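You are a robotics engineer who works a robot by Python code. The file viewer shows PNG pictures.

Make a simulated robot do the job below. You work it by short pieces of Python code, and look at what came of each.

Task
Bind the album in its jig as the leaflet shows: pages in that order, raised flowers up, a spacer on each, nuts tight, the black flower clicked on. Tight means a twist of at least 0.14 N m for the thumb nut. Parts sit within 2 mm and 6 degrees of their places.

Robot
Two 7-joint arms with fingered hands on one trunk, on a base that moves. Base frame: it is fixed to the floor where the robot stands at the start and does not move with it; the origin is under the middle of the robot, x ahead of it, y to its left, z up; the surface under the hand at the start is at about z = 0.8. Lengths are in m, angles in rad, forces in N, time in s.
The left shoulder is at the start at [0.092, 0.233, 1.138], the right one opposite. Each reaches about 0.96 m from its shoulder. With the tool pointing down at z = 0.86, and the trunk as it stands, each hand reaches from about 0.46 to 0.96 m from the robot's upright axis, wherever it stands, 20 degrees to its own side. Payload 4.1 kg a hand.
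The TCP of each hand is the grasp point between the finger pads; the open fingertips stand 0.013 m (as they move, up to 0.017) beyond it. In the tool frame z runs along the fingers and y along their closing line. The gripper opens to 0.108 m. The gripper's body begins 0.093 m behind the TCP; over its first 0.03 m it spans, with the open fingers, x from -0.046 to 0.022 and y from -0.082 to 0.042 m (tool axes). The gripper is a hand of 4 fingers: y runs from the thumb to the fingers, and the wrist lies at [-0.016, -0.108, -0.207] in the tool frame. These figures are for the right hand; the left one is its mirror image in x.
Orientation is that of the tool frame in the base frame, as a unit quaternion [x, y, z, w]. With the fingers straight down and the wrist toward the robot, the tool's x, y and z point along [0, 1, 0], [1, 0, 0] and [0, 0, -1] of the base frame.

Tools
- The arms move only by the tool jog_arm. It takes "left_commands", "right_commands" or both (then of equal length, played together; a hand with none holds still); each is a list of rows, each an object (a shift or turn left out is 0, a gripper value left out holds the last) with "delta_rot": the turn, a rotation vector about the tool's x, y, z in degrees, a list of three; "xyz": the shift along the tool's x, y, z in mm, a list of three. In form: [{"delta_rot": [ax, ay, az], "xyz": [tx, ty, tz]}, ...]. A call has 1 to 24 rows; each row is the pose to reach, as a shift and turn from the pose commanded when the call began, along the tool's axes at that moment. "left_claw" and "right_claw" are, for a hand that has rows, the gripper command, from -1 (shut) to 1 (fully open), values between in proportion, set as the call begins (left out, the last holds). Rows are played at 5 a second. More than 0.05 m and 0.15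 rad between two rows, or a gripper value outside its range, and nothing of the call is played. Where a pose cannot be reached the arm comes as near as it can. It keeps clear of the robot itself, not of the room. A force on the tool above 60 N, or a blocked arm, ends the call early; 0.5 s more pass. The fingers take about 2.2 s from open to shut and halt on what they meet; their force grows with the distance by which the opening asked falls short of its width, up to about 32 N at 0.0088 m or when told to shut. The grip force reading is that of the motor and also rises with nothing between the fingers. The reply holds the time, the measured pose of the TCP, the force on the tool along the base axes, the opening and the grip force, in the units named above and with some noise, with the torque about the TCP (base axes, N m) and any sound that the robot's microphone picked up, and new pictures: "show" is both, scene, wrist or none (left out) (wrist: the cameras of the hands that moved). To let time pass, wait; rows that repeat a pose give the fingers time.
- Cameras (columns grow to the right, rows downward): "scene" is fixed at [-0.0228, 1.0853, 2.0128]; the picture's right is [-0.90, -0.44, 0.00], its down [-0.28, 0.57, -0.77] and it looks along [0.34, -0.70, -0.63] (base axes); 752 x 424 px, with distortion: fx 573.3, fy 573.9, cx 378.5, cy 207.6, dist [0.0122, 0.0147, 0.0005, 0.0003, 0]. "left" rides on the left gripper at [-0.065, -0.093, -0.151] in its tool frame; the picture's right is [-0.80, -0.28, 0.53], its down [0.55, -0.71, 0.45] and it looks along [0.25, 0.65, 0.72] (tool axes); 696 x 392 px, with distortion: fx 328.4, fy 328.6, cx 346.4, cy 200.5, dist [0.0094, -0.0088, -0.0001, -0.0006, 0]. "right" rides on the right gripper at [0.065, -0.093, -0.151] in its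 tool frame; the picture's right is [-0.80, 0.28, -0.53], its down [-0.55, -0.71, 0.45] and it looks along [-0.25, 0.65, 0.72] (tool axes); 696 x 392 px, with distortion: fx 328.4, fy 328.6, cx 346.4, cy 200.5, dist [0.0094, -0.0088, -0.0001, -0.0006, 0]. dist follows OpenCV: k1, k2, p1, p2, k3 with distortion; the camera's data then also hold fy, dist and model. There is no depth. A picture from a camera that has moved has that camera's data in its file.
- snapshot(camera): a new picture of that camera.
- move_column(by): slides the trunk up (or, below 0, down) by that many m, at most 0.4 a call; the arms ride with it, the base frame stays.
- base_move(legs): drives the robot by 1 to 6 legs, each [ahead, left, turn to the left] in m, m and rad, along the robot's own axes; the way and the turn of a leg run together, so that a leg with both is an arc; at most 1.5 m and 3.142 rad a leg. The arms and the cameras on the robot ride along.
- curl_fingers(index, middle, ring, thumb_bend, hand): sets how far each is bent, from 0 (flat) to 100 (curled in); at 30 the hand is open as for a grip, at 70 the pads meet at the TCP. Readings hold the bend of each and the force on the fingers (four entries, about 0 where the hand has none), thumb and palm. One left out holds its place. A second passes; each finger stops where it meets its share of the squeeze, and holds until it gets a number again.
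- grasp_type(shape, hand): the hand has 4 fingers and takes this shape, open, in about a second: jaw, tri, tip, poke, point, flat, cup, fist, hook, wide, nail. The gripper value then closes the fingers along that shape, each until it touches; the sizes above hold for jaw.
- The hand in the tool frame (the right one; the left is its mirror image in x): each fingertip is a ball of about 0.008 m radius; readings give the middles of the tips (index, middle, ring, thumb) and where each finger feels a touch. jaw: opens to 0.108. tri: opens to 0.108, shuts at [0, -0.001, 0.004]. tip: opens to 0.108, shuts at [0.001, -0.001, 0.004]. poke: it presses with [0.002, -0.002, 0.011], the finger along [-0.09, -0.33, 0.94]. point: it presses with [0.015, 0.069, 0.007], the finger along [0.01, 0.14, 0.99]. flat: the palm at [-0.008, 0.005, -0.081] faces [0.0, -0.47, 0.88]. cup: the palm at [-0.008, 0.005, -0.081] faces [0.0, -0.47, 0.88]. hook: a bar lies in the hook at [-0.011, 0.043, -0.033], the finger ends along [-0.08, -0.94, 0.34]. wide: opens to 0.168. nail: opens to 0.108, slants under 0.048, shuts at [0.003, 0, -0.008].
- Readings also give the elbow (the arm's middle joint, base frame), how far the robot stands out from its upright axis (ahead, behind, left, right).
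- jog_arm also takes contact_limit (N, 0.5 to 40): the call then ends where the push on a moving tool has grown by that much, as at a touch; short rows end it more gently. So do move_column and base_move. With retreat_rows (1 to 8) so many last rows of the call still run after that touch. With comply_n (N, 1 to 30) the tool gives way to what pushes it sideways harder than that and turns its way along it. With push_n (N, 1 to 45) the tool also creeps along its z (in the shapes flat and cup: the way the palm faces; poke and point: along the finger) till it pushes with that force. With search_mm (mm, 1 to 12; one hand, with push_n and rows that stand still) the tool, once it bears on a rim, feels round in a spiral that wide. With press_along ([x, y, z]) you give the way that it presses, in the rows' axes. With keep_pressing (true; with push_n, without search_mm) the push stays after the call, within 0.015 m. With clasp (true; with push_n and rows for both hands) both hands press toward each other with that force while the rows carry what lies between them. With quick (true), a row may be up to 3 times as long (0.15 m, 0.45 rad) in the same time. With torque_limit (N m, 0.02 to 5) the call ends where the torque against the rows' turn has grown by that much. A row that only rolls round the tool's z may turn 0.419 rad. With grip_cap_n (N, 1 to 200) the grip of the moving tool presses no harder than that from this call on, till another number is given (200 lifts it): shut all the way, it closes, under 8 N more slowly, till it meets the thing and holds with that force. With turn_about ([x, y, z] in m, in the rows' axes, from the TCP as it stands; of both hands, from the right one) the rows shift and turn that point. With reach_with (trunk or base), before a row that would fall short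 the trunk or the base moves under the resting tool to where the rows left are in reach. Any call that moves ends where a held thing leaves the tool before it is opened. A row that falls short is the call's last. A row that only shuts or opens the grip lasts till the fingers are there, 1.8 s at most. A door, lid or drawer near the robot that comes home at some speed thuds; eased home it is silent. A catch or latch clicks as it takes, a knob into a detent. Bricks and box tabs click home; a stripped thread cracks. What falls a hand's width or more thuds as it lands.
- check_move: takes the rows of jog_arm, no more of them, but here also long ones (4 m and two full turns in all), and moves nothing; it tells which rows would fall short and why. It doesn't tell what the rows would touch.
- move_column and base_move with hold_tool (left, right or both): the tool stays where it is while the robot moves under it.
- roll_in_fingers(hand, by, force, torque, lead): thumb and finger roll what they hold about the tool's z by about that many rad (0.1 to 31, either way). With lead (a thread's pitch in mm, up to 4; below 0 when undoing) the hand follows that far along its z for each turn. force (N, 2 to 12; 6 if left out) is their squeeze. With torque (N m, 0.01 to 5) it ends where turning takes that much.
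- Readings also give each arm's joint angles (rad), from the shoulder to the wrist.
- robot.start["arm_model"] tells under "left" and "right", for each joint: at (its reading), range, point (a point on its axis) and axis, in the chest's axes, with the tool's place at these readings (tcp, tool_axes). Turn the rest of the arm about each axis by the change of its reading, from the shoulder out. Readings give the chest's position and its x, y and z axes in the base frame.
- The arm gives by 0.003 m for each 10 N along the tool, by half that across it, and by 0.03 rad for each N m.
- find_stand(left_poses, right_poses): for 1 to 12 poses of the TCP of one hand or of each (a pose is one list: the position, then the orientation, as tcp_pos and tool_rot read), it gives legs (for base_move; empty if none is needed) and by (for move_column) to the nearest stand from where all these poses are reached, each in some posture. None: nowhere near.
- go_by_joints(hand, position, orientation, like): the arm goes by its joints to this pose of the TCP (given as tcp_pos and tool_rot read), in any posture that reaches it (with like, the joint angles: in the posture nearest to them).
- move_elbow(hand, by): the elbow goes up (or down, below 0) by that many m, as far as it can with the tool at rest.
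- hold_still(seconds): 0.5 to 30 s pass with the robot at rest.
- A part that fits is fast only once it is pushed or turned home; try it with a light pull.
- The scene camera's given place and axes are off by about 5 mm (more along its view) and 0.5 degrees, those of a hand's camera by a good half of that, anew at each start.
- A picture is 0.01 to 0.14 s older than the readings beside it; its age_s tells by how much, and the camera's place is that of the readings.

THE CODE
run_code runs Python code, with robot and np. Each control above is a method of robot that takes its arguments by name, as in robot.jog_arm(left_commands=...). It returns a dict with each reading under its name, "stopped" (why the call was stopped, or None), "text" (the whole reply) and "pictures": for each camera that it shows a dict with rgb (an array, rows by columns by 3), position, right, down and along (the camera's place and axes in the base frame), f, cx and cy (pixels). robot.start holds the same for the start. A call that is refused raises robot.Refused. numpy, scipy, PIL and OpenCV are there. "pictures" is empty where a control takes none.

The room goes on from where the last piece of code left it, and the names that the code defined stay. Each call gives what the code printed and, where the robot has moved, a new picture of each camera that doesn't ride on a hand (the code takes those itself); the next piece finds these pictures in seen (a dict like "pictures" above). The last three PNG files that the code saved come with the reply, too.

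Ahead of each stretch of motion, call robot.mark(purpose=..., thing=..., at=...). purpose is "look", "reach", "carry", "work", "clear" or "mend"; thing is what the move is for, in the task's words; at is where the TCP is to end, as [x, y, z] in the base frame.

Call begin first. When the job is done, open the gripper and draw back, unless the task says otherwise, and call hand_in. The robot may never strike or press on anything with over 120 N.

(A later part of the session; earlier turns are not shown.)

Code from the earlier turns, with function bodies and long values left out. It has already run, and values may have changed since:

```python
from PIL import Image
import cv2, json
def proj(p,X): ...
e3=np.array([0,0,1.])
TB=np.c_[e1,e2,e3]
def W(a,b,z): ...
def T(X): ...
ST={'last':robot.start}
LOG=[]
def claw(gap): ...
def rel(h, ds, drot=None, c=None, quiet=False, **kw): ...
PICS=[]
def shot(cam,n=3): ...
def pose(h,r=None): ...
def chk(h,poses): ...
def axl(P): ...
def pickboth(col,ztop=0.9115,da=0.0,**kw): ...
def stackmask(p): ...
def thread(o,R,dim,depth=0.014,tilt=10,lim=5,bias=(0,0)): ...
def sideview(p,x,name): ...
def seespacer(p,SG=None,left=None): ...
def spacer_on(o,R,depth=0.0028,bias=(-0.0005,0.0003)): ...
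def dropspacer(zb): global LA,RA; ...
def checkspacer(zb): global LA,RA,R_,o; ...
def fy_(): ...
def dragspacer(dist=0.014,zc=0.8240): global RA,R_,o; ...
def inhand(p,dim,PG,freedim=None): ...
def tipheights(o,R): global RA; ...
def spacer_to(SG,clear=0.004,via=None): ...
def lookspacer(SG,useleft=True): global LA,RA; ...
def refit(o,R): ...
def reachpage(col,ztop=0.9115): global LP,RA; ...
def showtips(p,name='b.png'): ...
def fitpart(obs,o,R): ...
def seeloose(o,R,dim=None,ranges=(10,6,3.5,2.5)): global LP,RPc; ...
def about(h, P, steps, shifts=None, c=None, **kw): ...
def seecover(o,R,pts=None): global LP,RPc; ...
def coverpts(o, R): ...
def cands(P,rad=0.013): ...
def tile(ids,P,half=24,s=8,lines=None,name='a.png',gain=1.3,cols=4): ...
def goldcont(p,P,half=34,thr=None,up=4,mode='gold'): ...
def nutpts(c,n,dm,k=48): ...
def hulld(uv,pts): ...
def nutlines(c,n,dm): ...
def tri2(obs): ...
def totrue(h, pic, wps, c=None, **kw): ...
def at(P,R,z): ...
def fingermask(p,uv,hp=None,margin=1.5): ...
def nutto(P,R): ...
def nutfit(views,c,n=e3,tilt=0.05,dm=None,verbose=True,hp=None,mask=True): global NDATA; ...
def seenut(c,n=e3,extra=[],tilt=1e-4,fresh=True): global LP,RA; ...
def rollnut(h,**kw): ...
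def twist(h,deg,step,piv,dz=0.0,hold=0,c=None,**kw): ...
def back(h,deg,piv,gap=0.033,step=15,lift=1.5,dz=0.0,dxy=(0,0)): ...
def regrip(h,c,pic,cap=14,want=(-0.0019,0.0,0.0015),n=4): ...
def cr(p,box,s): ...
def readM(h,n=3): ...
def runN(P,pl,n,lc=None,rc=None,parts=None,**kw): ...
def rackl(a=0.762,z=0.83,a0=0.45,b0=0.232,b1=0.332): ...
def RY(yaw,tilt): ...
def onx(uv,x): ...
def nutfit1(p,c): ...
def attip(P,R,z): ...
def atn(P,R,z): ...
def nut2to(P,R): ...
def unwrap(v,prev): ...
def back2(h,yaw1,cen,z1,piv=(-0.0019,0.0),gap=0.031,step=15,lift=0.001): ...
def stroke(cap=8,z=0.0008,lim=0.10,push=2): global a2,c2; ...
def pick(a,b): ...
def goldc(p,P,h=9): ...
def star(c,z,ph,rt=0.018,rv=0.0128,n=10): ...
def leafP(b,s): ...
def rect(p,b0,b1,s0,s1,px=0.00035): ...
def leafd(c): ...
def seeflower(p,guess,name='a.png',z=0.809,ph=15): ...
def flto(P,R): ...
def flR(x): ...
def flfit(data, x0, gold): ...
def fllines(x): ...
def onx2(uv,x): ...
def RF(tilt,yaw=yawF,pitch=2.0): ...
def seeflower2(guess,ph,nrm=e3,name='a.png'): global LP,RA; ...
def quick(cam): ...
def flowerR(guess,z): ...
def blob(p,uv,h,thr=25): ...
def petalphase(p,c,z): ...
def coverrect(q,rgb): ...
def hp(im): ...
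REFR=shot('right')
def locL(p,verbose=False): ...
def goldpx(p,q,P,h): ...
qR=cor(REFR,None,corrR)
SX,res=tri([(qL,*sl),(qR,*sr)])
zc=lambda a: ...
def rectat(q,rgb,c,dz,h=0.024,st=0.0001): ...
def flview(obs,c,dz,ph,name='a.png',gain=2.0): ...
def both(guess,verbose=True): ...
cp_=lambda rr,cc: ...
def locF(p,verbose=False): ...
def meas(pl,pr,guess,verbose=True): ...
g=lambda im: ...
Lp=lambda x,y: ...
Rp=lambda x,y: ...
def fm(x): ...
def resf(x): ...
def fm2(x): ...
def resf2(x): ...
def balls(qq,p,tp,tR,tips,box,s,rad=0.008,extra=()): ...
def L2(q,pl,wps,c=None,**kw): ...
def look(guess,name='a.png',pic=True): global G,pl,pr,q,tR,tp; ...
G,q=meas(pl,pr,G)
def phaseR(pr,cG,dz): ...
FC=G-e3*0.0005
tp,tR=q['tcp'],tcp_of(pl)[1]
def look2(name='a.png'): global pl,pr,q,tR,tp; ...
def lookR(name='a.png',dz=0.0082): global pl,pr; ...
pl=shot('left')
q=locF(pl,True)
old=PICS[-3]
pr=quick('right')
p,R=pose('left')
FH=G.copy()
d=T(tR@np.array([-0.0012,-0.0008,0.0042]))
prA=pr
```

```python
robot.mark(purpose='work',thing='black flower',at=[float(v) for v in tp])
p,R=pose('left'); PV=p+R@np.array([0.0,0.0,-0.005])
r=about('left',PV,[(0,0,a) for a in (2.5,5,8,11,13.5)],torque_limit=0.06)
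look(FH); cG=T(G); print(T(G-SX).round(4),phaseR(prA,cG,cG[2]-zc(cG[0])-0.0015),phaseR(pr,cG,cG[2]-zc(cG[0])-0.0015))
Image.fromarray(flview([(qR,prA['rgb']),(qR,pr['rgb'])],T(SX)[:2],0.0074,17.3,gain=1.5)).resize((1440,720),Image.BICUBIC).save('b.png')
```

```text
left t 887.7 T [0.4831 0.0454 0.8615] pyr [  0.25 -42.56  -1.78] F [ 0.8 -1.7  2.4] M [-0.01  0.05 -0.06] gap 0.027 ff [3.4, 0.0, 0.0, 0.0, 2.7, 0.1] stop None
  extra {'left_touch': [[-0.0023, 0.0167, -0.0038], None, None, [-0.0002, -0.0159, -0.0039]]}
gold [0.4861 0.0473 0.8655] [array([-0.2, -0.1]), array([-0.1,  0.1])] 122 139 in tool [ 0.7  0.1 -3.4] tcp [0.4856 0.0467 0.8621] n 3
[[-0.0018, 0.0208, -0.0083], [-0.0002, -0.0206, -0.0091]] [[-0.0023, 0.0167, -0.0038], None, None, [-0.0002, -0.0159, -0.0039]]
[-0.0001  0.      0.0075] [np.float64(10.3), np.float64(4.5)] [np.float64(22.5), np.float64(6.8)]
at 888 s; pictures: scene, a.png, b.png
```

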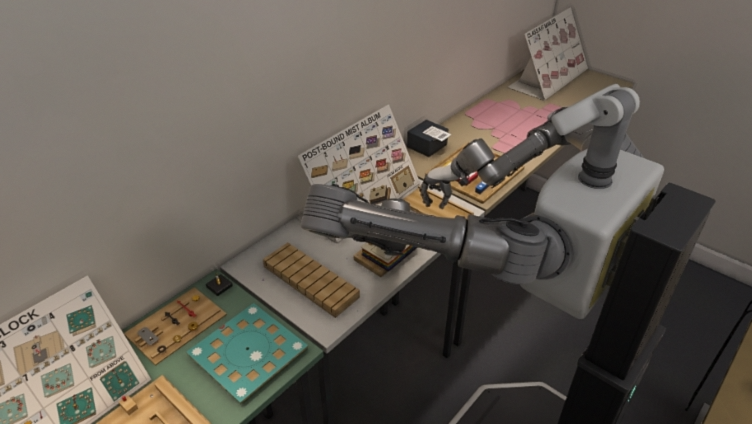

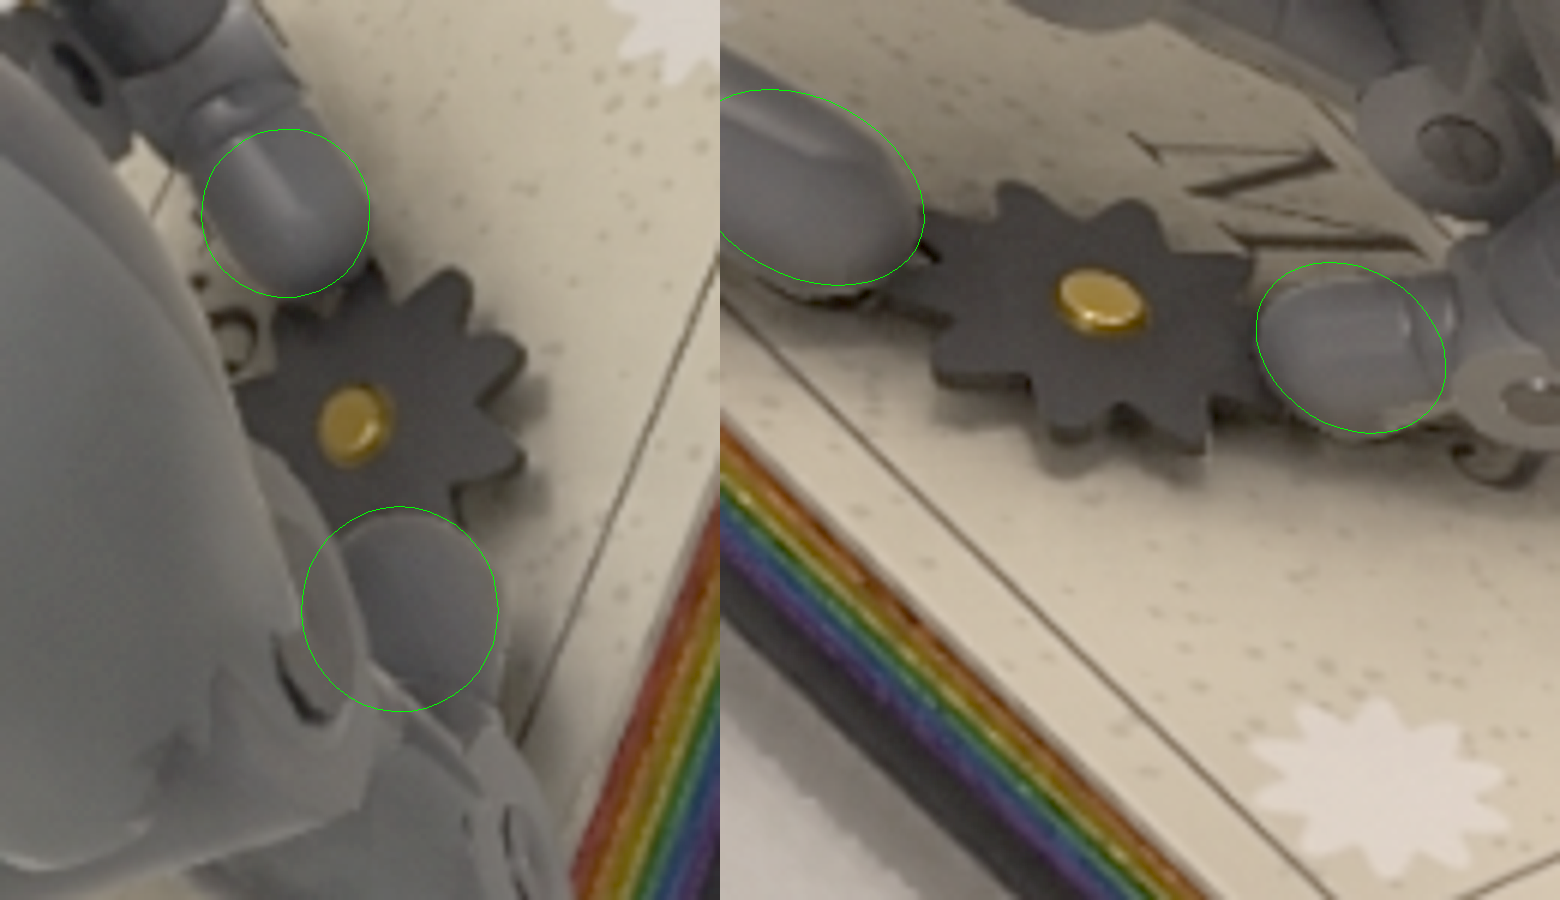

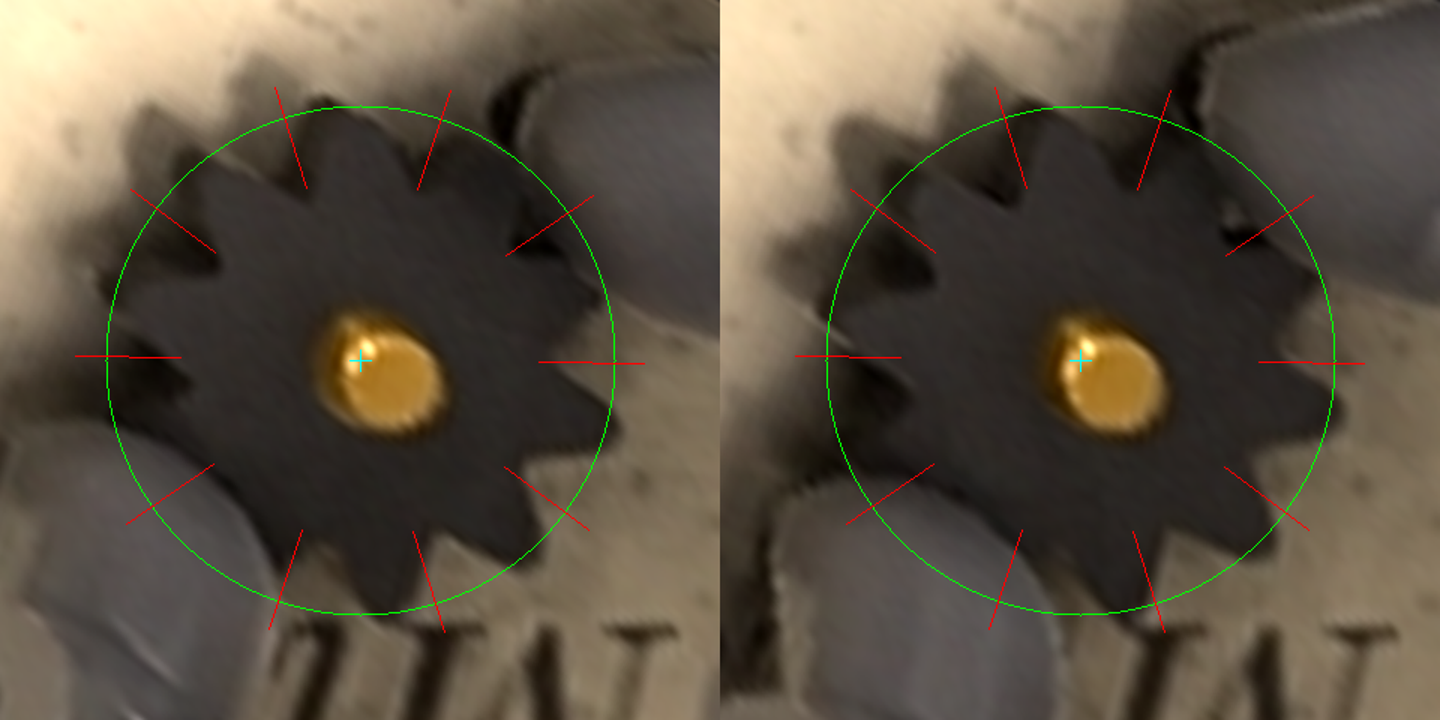

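```python
prB=pr
r=rel('left',[(0,0.0003,0.0015),(0,0.0005,0.003),(0,0.0005,0.0038)])
prC=quick('right'); print(r.get('left_touch'))
def coverShift(a,b):
    Ha,Hb=hp(coverrect(qR,a['rgb'])),hp(coverrect(qR,b['rgb'])); c,r_,h,m=100,105,42,24
    s=cv2.matchTemplate(Hb[r_-h-m:r_+h+m+1,c-h-m:c+h+m+1],Ha[r_-h:r_+h+1,c-h:c+h+1],cv2.TM_CCOEFF_NORMED); i,j=np.unravel_index(s.argmax(),s.shape); return round(float(s[i,j]),2),(i-m)/4,(j-m)/4
print('cover shift',coverShift(prA,prC),coverShift(REFR,prA),'gold',goldpx(prA,qR,FH,12),goldpx(prC,qR,FH,12))
Image.fromarray(np.hstack([g(cr(prA,(15,0,155,150),6)),g(cr(prC,(15,0,155,150),6))])).save('a.png')
```

```text
left t 888.8 T [0.4846 0.0465 0.8632] pyr [  0.2  -42.69  -1.68] F [-0.6 -1.4 -0.7] M [-0.    0.01 -0.02] gap 0.0264 ff [2.9, 0.0, 0.0, 0.1, 2.5, 0.0] stop None
  extra {'left_touch': [[0.0022, 0.0163, -0.0015], None, None, [0.004, -0.0152, -0.0009]]}
[[0.0022, 0.0163, -0.0015], None, None, [0.004, -0.0152, -0.0009]]
cover shift (0.99, np.float64(0.0), np.float64(0.0)) (0.98, np.float64(0.0), np.float64(0.25)) gold (array([77.86768272, 50.35386267]), np.float64(140.3520134686297)) (array([77.77993715, 50.22370529]), np.float64(143.07748717027408))
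at 889 s; pictures: scene, a.png
```

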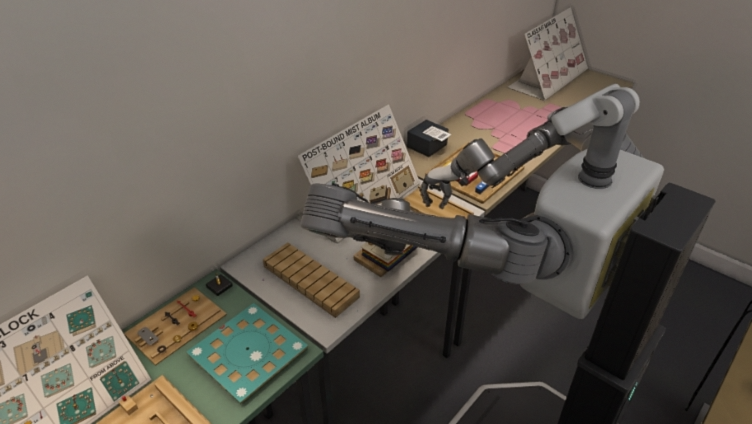

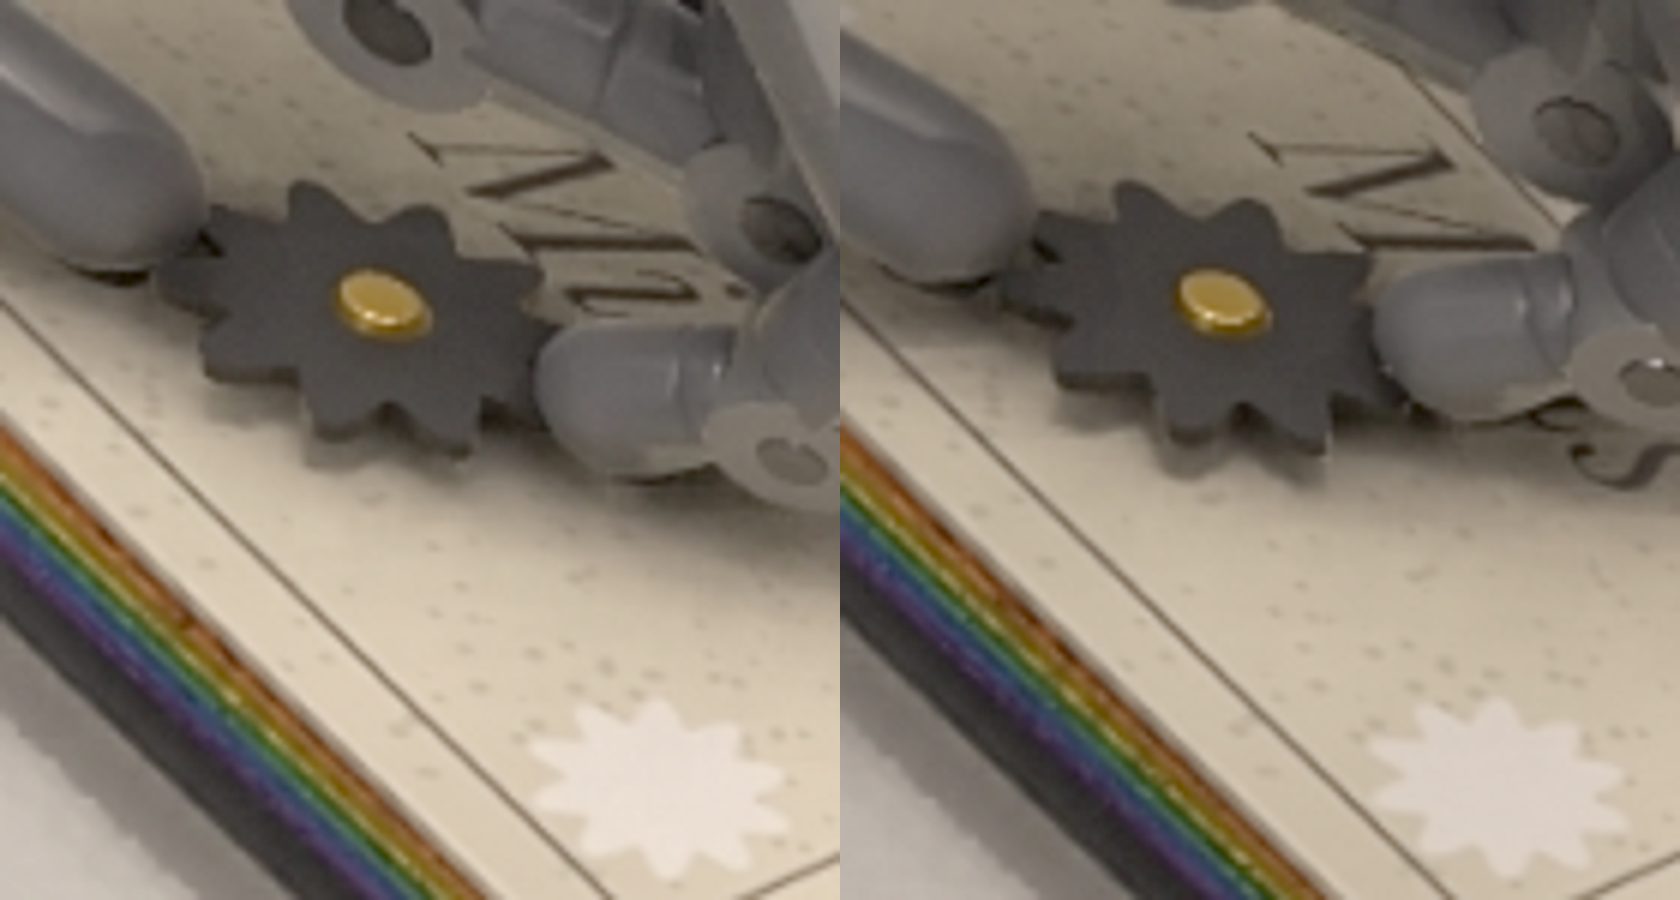

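```python
robot.mark(purpose='clear',thing='black flower',at=[float(v) for v in pose('left')[0]])
r=rel('left',[(0,0,0)],c=claw(0.042),grip_cap_n=200)
look(FH,pic=False); prD=shot('right'); print(T(G-SX).round(4))
def ringprof(p_,rr=0.0148,dz=0.0074):
    th=np.radians(np.arange(0,360,0.5)); gg=p_['rgb'].astype(np.float32).mean(2); cG=T(SX)
    out=0
    for r_ in (rr-0.0008,rr,rr+0.0008):
        a=cG[0]+r_*np.cos(th); b=cG[1]+r_*np.sin(th); w=proj(qR,np.stack([a,b,zc(a)+dz],-1)@TB.T).astype(np.float32)
        out=out+cv2.remap(gg,w[None,:,0],w[None,:,1],cv2.INTER_LINEAR)[0]/3
    return out
import matplotlib; matplotlib.use('Agg')
```

```text
left t 890.1 T [0.4847 0.0471 0.8632] pyr [  0.21 -42.65  -1.67] F [-0.2 -0.1 -0. ] M [0.01 0.   0.  ] gap 0.042 ff [0.0, 0.0, 0.1, 0.0, 0.1, 0.2] stop None
gold [0.4861 0.0471 0.8654] [array([-0.1, -0. ]), array([-0.1,  0.1])] 122 135 in tool [-0.1  0.4 -1.7] tcp [0.4859 0.0474 0.8637] n 3
[[-0.0002, 0.0292, -0.0073], [0.001, -0.0286, -0.0097]] None
[-0.0001 -0.0001  0.0073]
Traceback (most recent call last):
  File "code422", line 11, in <module>
    import matplotlib; matplotlib.use('Agg')
    ^^^^^^^^^^^^^^^^^
ModuleNotFoundError: No module named 'matplotlib'
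at 890 s; pictures: scene
```

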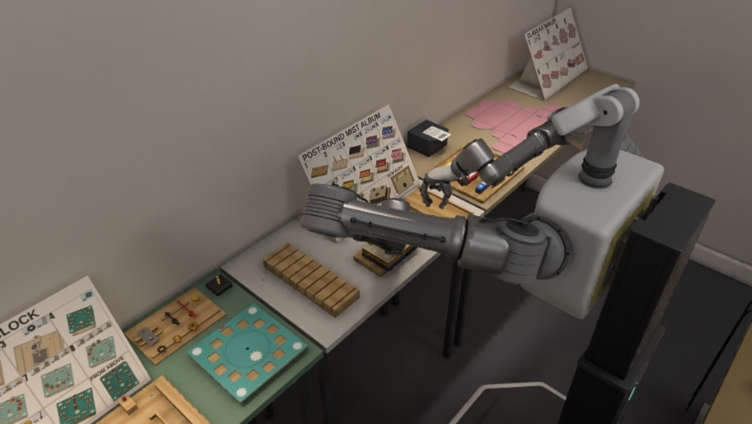

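```python
Image.fromarray(np.hstack([flview([(qR,p_['rgb'])],T(SX)[:2]+[0.0003,0.0003],0.0074,17.3,gain=1.5) for p_ in (prA,prC,prD)])).resize((1800,600),Image.BICUBIC).save('b.png')
```

```text
at 890 s; pictures: b.png
```

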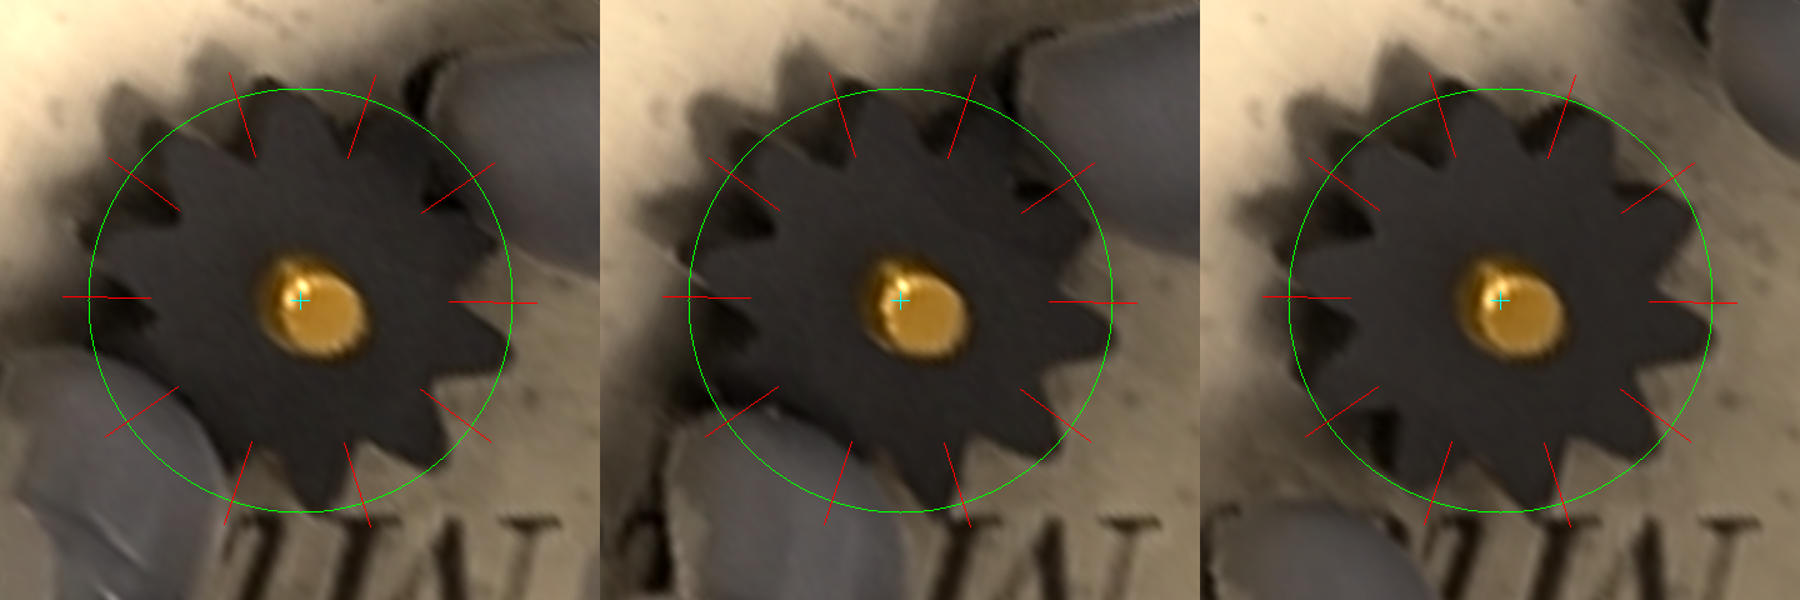

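```python
robot.mark(purpose='work',thing='black flower',at=[float(v) for v in tp-e3*0.0035])
p,R=pose('left'); PV=p+R@np.array([0.0,0.0,-0.002])
r=about('left',PV,[(0,0,-4),(0,0,-9),(0,0,-12)],shifts=[(0,0,-0.001),(0,0,-0.0026),(0,0,-0.0036)],c=claw(0.037))
r=rel('left',[(0,0,0)],c=-1,grip_cap_n=7)
look(FH,pic=False)
p,R=pose('left'); PV=p+R@(tR.T@(G-tp))
r=about('left',PV,[(0,0,a) for a in (3,6.5,10,12)],torque_limit=0.12)
look(FH,pic=False); print(T(G-SX).round(4))
Image.fromarray(np.hstack([flview([(qR,p_['rgb'])],T(SX)[:2]+[0.0003,0.0003],0.0076,17.3,gain=1.5) for p_ in (prD,pr)])).resize((1440,720),Image.BICUBIC).save('b.png')
```

```text
left t 891.1 T [0.4851 0.0473 0.8593] pyr [  0.4  -54.5   -1.49] F [1.  0.6 0. ] M [-0.    0.01  0.  ] gap 0.036 ff [0.0, 0.1, 0.0, 0.1, 0.0, 0.0] stop None
left t 892.4 T [0.4864 0.0473 0.8619] pyr [  0.38 -54.36  -1.59] F [ 0.9 -0.1  1.5] M [-0.   -0.03  0.03] gap 0.0266 ff [5.3, 0.0, 0.0, 0.0, 4.0, 0.0] stop None
  extra {'left_touch': [[-0.0015, 0.0182, -0.003], None, None, [0.0008, -0.0143, -0.0051]]}
gold [0.486  0.0471 0.8654] [array([-0.4, -0.1]), array([-0.3,  0.2])] 130 144 in tool [-0.7  0.1 -4.3] tcp [0.4864 0.0475 0.8612] n 3
[[-0.0009, 0.0222, -0.0076], [-0.0004, -0.021, -0.0092]] [[-0.0015, 0.0182, -0.003], None, None, [0.0008, -0.0143, -0.0051]]
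left t 893.6 T [0.4855 0.0474 0.8635] pyr [  0.51 -42.71  -1.62] F [ 0.1 -1.3  4.9] M [-0.   -0.02 -0.05] gap 0.0263 ff [5.9, 0.1, 0.0, 0.1, 4.2, 0.0] stop None
  extra {'left_touch': [[-0.0017, 0.0164, -0.0023], None, None, [-0.0004, -0.0145, -0.0046]]}
gold [0.4864 0.0473 0.8655] [array([-0.4, -0.1]), array([-0.3,  0.3])] 120 141 in tool [-0.4  0.3 -2.6] tcp [0.4863 0.0477 0.8629] n 3
[[-0.002, 0.0209, -0.0075], [-0.0004, -0.021, -0.0092]] [[-0.0017, 0.0164, -0.0023], None, None, [-0.0004, -0.0145, -0.0046]]
[0.0001 0.     0.0075]
at 894 s; pictures: scene, b.png
```

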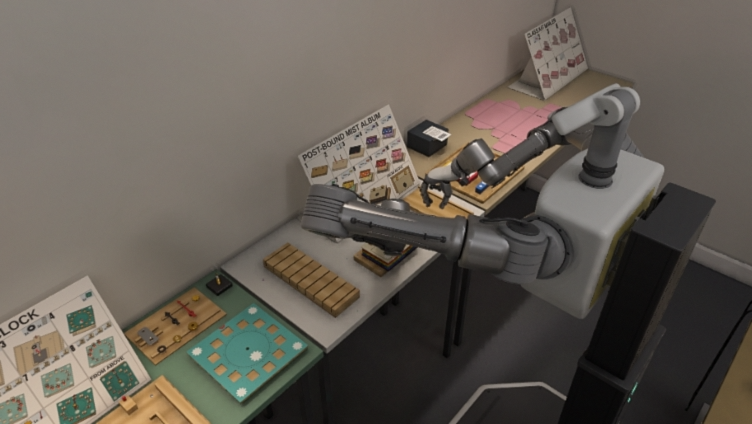

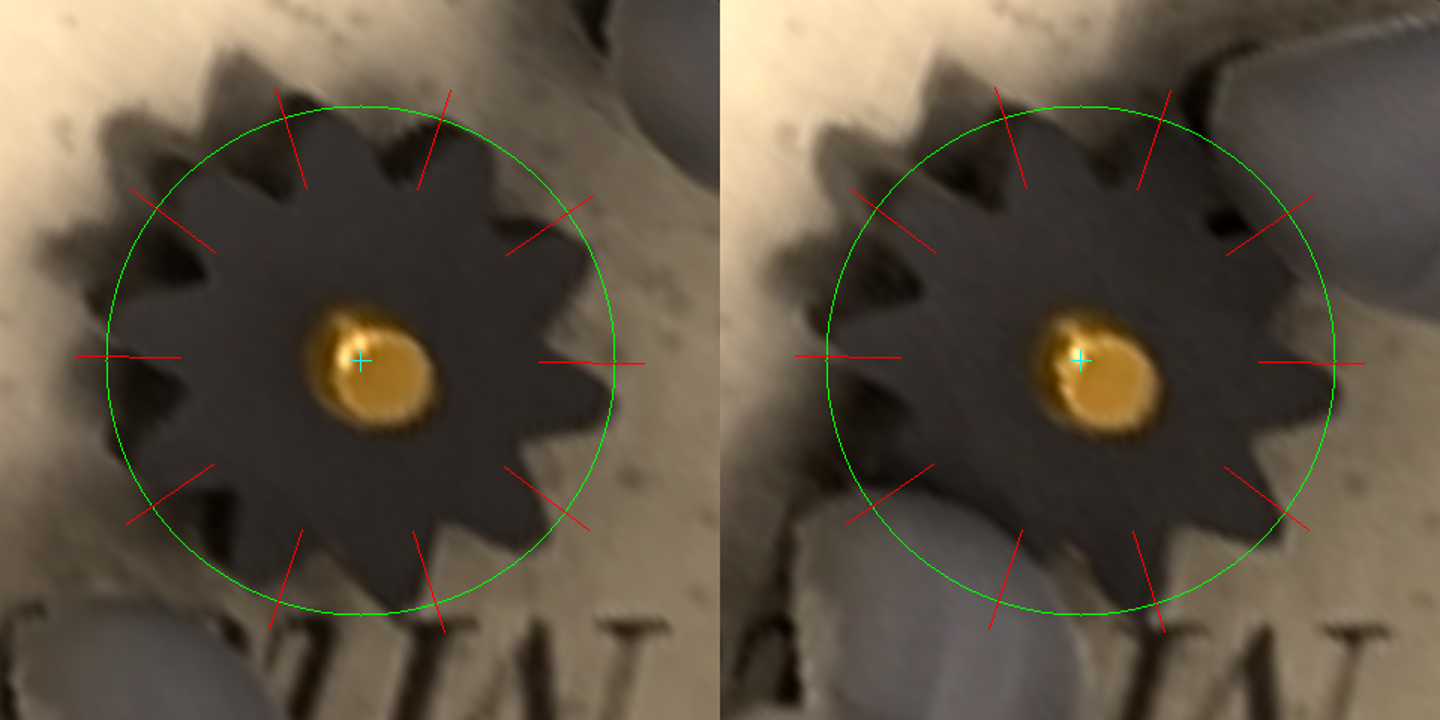

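```python
p,R=pose('left'); PV=p+R@(tR.T@(G-tp))
r=about('left',PV,[(0,0,a) for a in (3,6,9,11)],torque_limit=0.12)
look(FH,pic=False); print(T(G-SX).round(4))
Image.fromarray(np.hstack([flview([(qR,p_['rgb'])],T(SX)[:2]+[0.0005,0.0006],0.0076,17.3,gain=1.5) for p_ in (prD,pr)])).resize((1440,720),Image.BICUBIC).save('b.png')
```

```text
left t 894.9 T [0.4858 0.0467 0.8624] pyr [  0.49 -31.71  -1.28] F [0.8 0.  1.2] M [-0.03  0.   -0.05] gap 0.0264 ff [4.9, 0.1, 0.1, 0.0, 5.7, 0.1] stop None
  extra {'left_touch': [[0.0, 0.0174, -0.0014], None, None, [0.0021, -0.0152, -0.0032]]}
gold [0.4859 0.0471 0.8657] [array([-0.2, -0.1]), array([-0.1,  0.2])] 117 140 in tool [-0.3 -0.3 -3.3] tcp [0.4862 0.0472 0.8625] n 2
[[-0.002, 0.0209, -0.0075], [-0.0004, -0.021, -0.0092]] [[0.0, 0.0174, -0.0014], None, None, [0.0021, -0.0152, -0.0032]]
[-0.0004 -0.0002  0.0077]
at 895 s; pictures: scene, b.png
```

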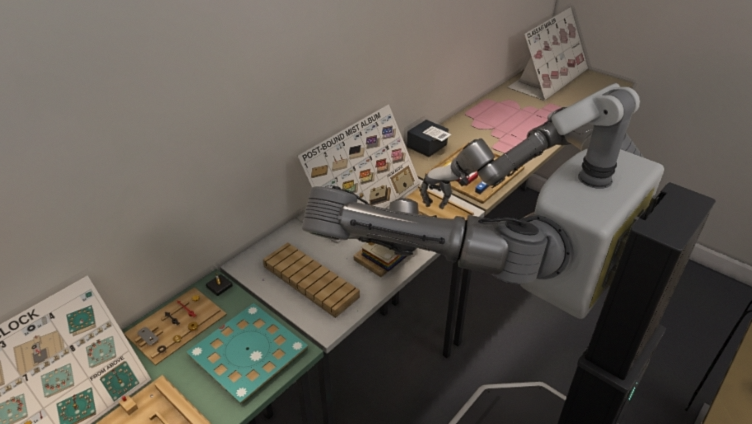

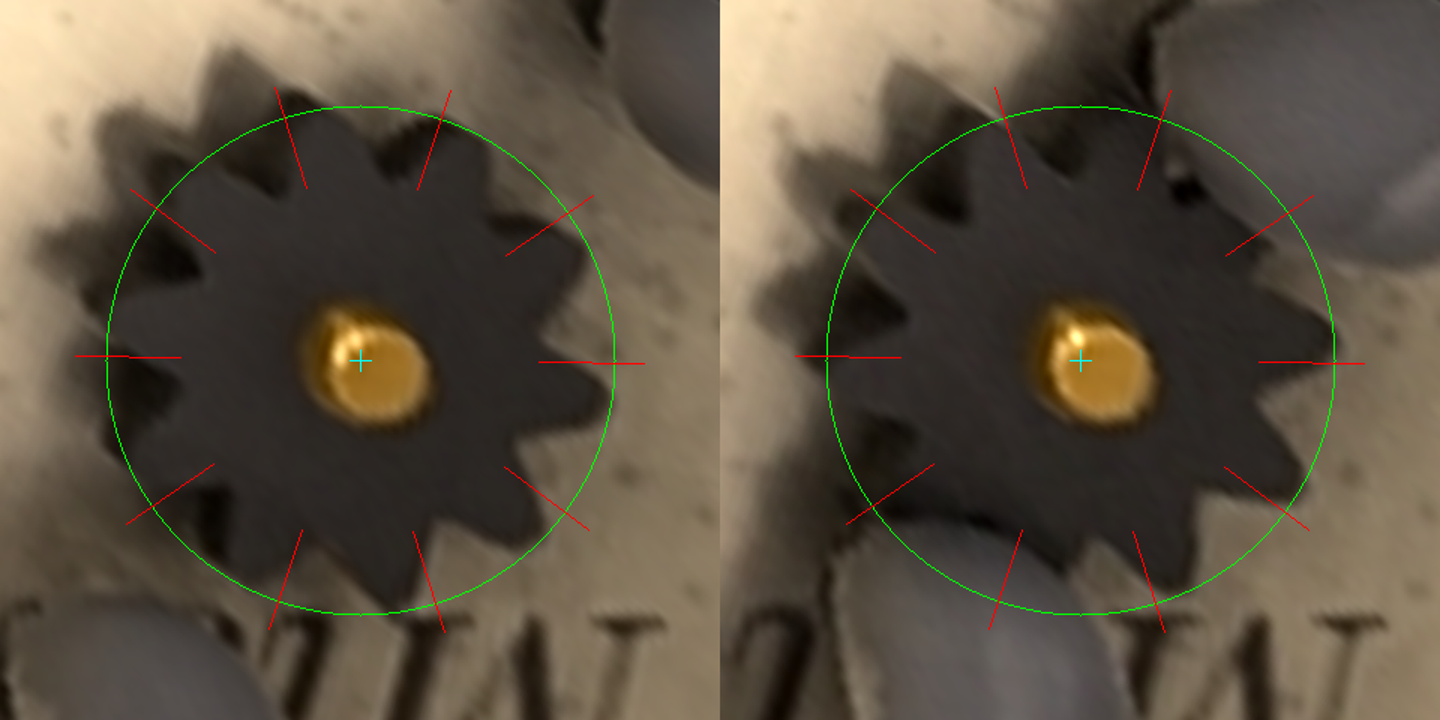

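```python
p,R=pose('left'); PV=p+R@(tR.T@(G-tp))
r=about('left',PV,[(0,0,a) for a in (-3,-6,-8)],torque_limit=0.14)
look(FH,pic=False); print(T(G-SX).round(4))
Image.fromarray(np.hstack([flview([(qR,p_['rgb'])],T(SX)[:2]+[0.0005,0.0006],0.0076,17.3,gain=1.5) for p_ in (prD,pr)])).resize((1440,720),Image.BICUBIC).save('b.png')
```

```text
left t 896.0 T [0.4858 0.0464 0.8616] pyr [  0.78 -39.14  -1.37] F [-0.8 -0.5  4.4] M [-0.05  0.01  0.01] gap 0.0272 ff [5.6, 0.0, 0.0, 0.0, 6.8, 0.0] stop None
  extra {'left_touch': [[-0.0008, 0.0172, -0.0021], None, None, [0.0009, -0.0147, -0.0038]]}
gold [0.4865 0.0474 0.8651] [array([-0.1, -0. ]), array([-0.1,  0.1])] 119 142 in tool [ 0.3  0.5 -2.1] tcp [0.4859 0.0474 0.863 ] n 3
[[-0.002, 0.0209, -0.0075], [-0.0004, -0.021, -0.0092]] [[-0.0008, 0.0172, -0.0021], None, None, [0.0009, -0.0147, -0.0038]]
[0.0002 0.0001 0.007 ]
at 896 s; pictures: scene, b.png
```

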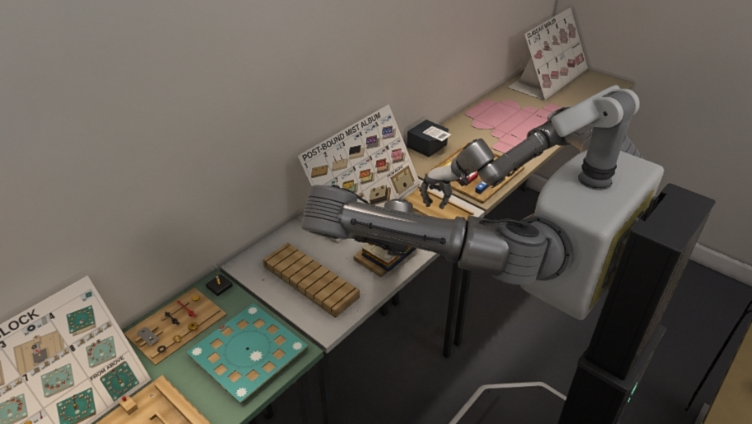

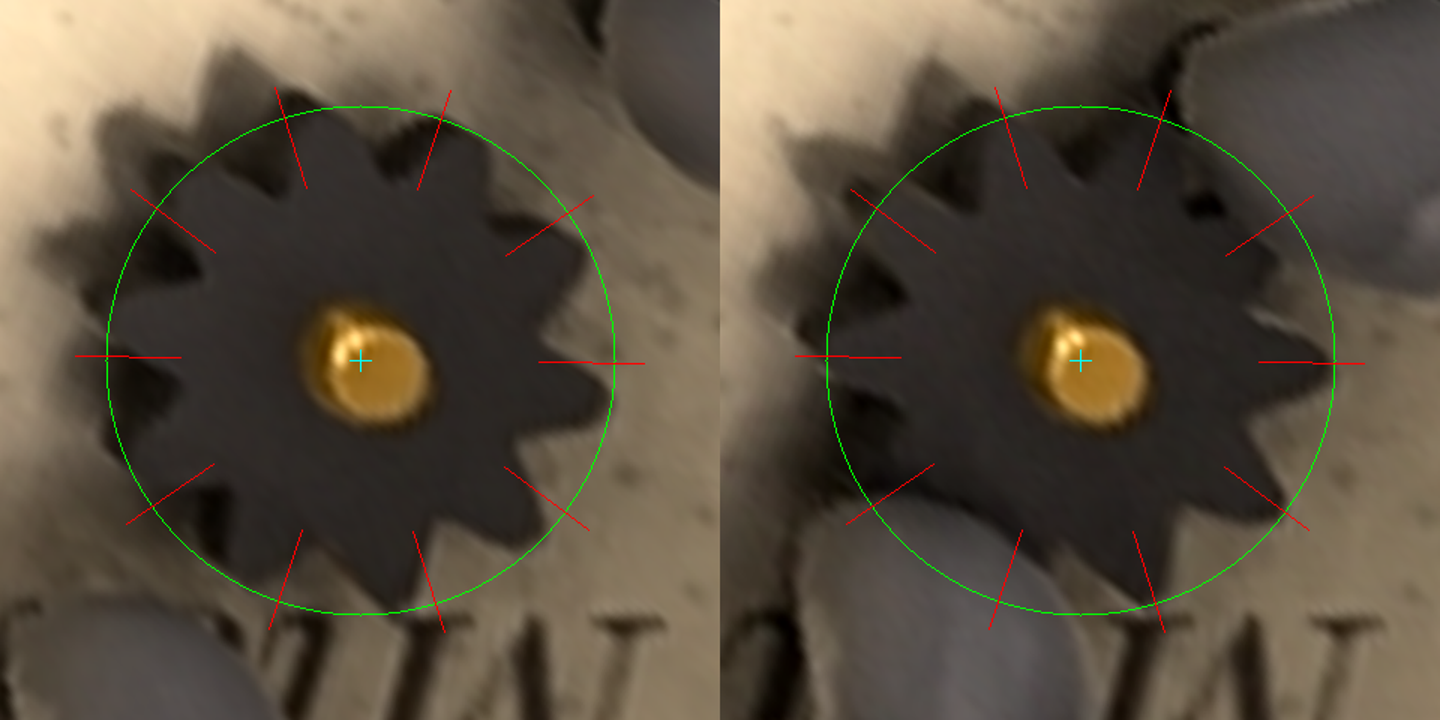

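```python
prE=pr
r=rel('left',[(0,0,0.0012),(0,0,0.0024),(0,0,0.003),(0,0,0.003)])
look(FH); print(T(G-SX).round(4),coverShift(prE,pr))
```

```text
left t 897.3 T [0.4846 0.0469 0.8632] pyr [  0.53 -39.59  -1.53] F [-0.4 -2.1 -0.7] M [-0.04 -0.    0.03] gap 0.0252 ff [3.8, 0.1, 0.0, 0.0, 8.1, 0.0] stop None
  extra {'left_touch': [[0.0017, 0.0166, -0.0009], None, None, [0.0024, -0.0153, -0.0012]]}
gold [0.4863 0.0474 0.8657] [array([-0.6, -0.2]), array([-0.4,  0.4])] 119 140 in tool [ 0.1  0.8 -2.1] tcp [0.4856 0.0477 0.8636] n 3
[[-0.0017, 0.0207, -0.0074], [0.0003, -0.0194, -0.0089]] [[0.0017, 0.0166, -0.0009], None, None, [0.0024, -0.0153, -0.0012]]
[0.0001 0.0001 0.0076] (0.99, np.float64(0.5), np.float64(0.75))
at 897 s; pictures: scene, a.png
```

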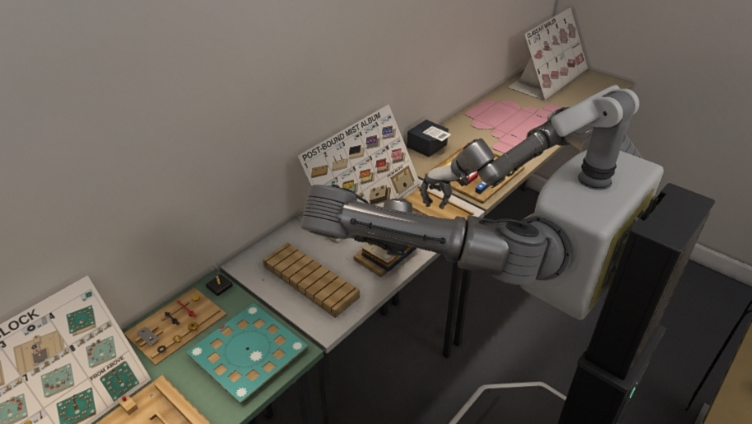

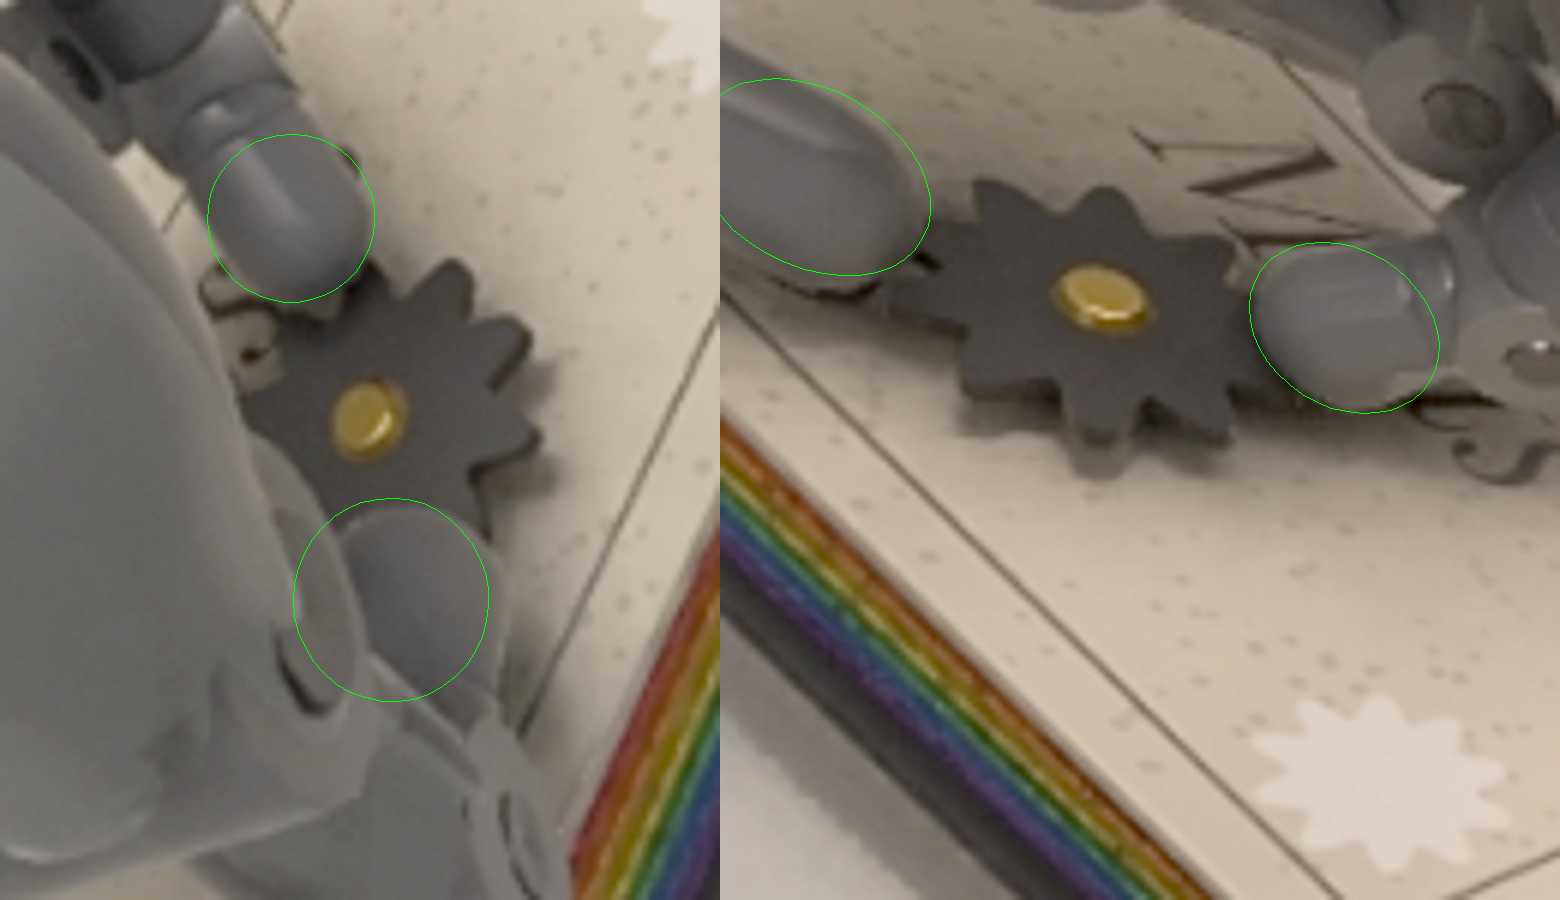

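```python
p,R=pose('left'); e=p+W(0.01,0.13,0.12)
print(chk('left',[(p+e3*0.03,R),(e,R)])[:200])
robot.mark(purpose='clear',thing='black flower',at=[float(v) for v in e])
r=rel('left',[(0,0,0),(0,0,0.001),(0,0,0.005)],c=claw(0.05),grip_cap_n=200)
r=rel('left',[(0,0.001,0.012),(0,0.005,0.032),(0.002,0.018,0.056),(0.004,0.04,0.078),(0.006,0.068,0.096),(0.008,0.098,0.108),(0.01,0.12,0.114),(0.01,0.13,0.115)],c=1)
pr=shot('right'); pl=shot('left')
Image.fromarray(pr['rgb'].astype(np.uint8)).resize((1392,784),Image.BICUBIC).save('a.png')
Image.fromarray(pl['rgb'].astype(np.uint8)).resize((1392,784),Image.BICUBIC).save('b.png')
print(coverShift(REFR,pr),goldpx(pr,qR,FH,12),goldpx(prD,qR,FH,12))
Image.fromarray(flview([(qR,pr['rgb'])],T(SX)[:2]+[0.0005,0.0006],0.0076,17.3,gain=1.5)).resize((720,720),Image.BICUBIC).save('c.png')
```

```text
every row is in reach
left fingertips at the last pose, as now bent (base frame): [[0.535, 0.025, 0.99], [0.53, 0.051, 1.041], [0.543, 0.064, 1.049], [0.512, 0.059, 0.991]]
left t 899.2 T [0.4846 0.0473 0.8689] pyr [  0.58 -39.71  -1.48] F [-0.6  0.2 -0.1] M [-0.04  0.02  0.02] gap 0.0497 ff [0.1, 0.1, 0.0, 0.0, 0.0, 0.0] stop None
left t 901.2 T [0.4956 0.1781 0.9837] pyr [  0.64 -39.61  -1.55] F [-1.4 -0.3  1.1] M [ 0.01 -0.01  0.02] gap 0.1037 ff [0.0, 0.0, 0.0, 0.1, 0.1, 0.1] stop None
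(0.99, np.float64(0.0), np.float64(-0.25)) (array([78.71306765, 51.19395696]), np.float64(133.738727083375)) (array([78.1999699 , 50.59379157]), np.float64(136.64401920883137))
at 901 s; pictures: scene, a.png, b.png, c.png
```

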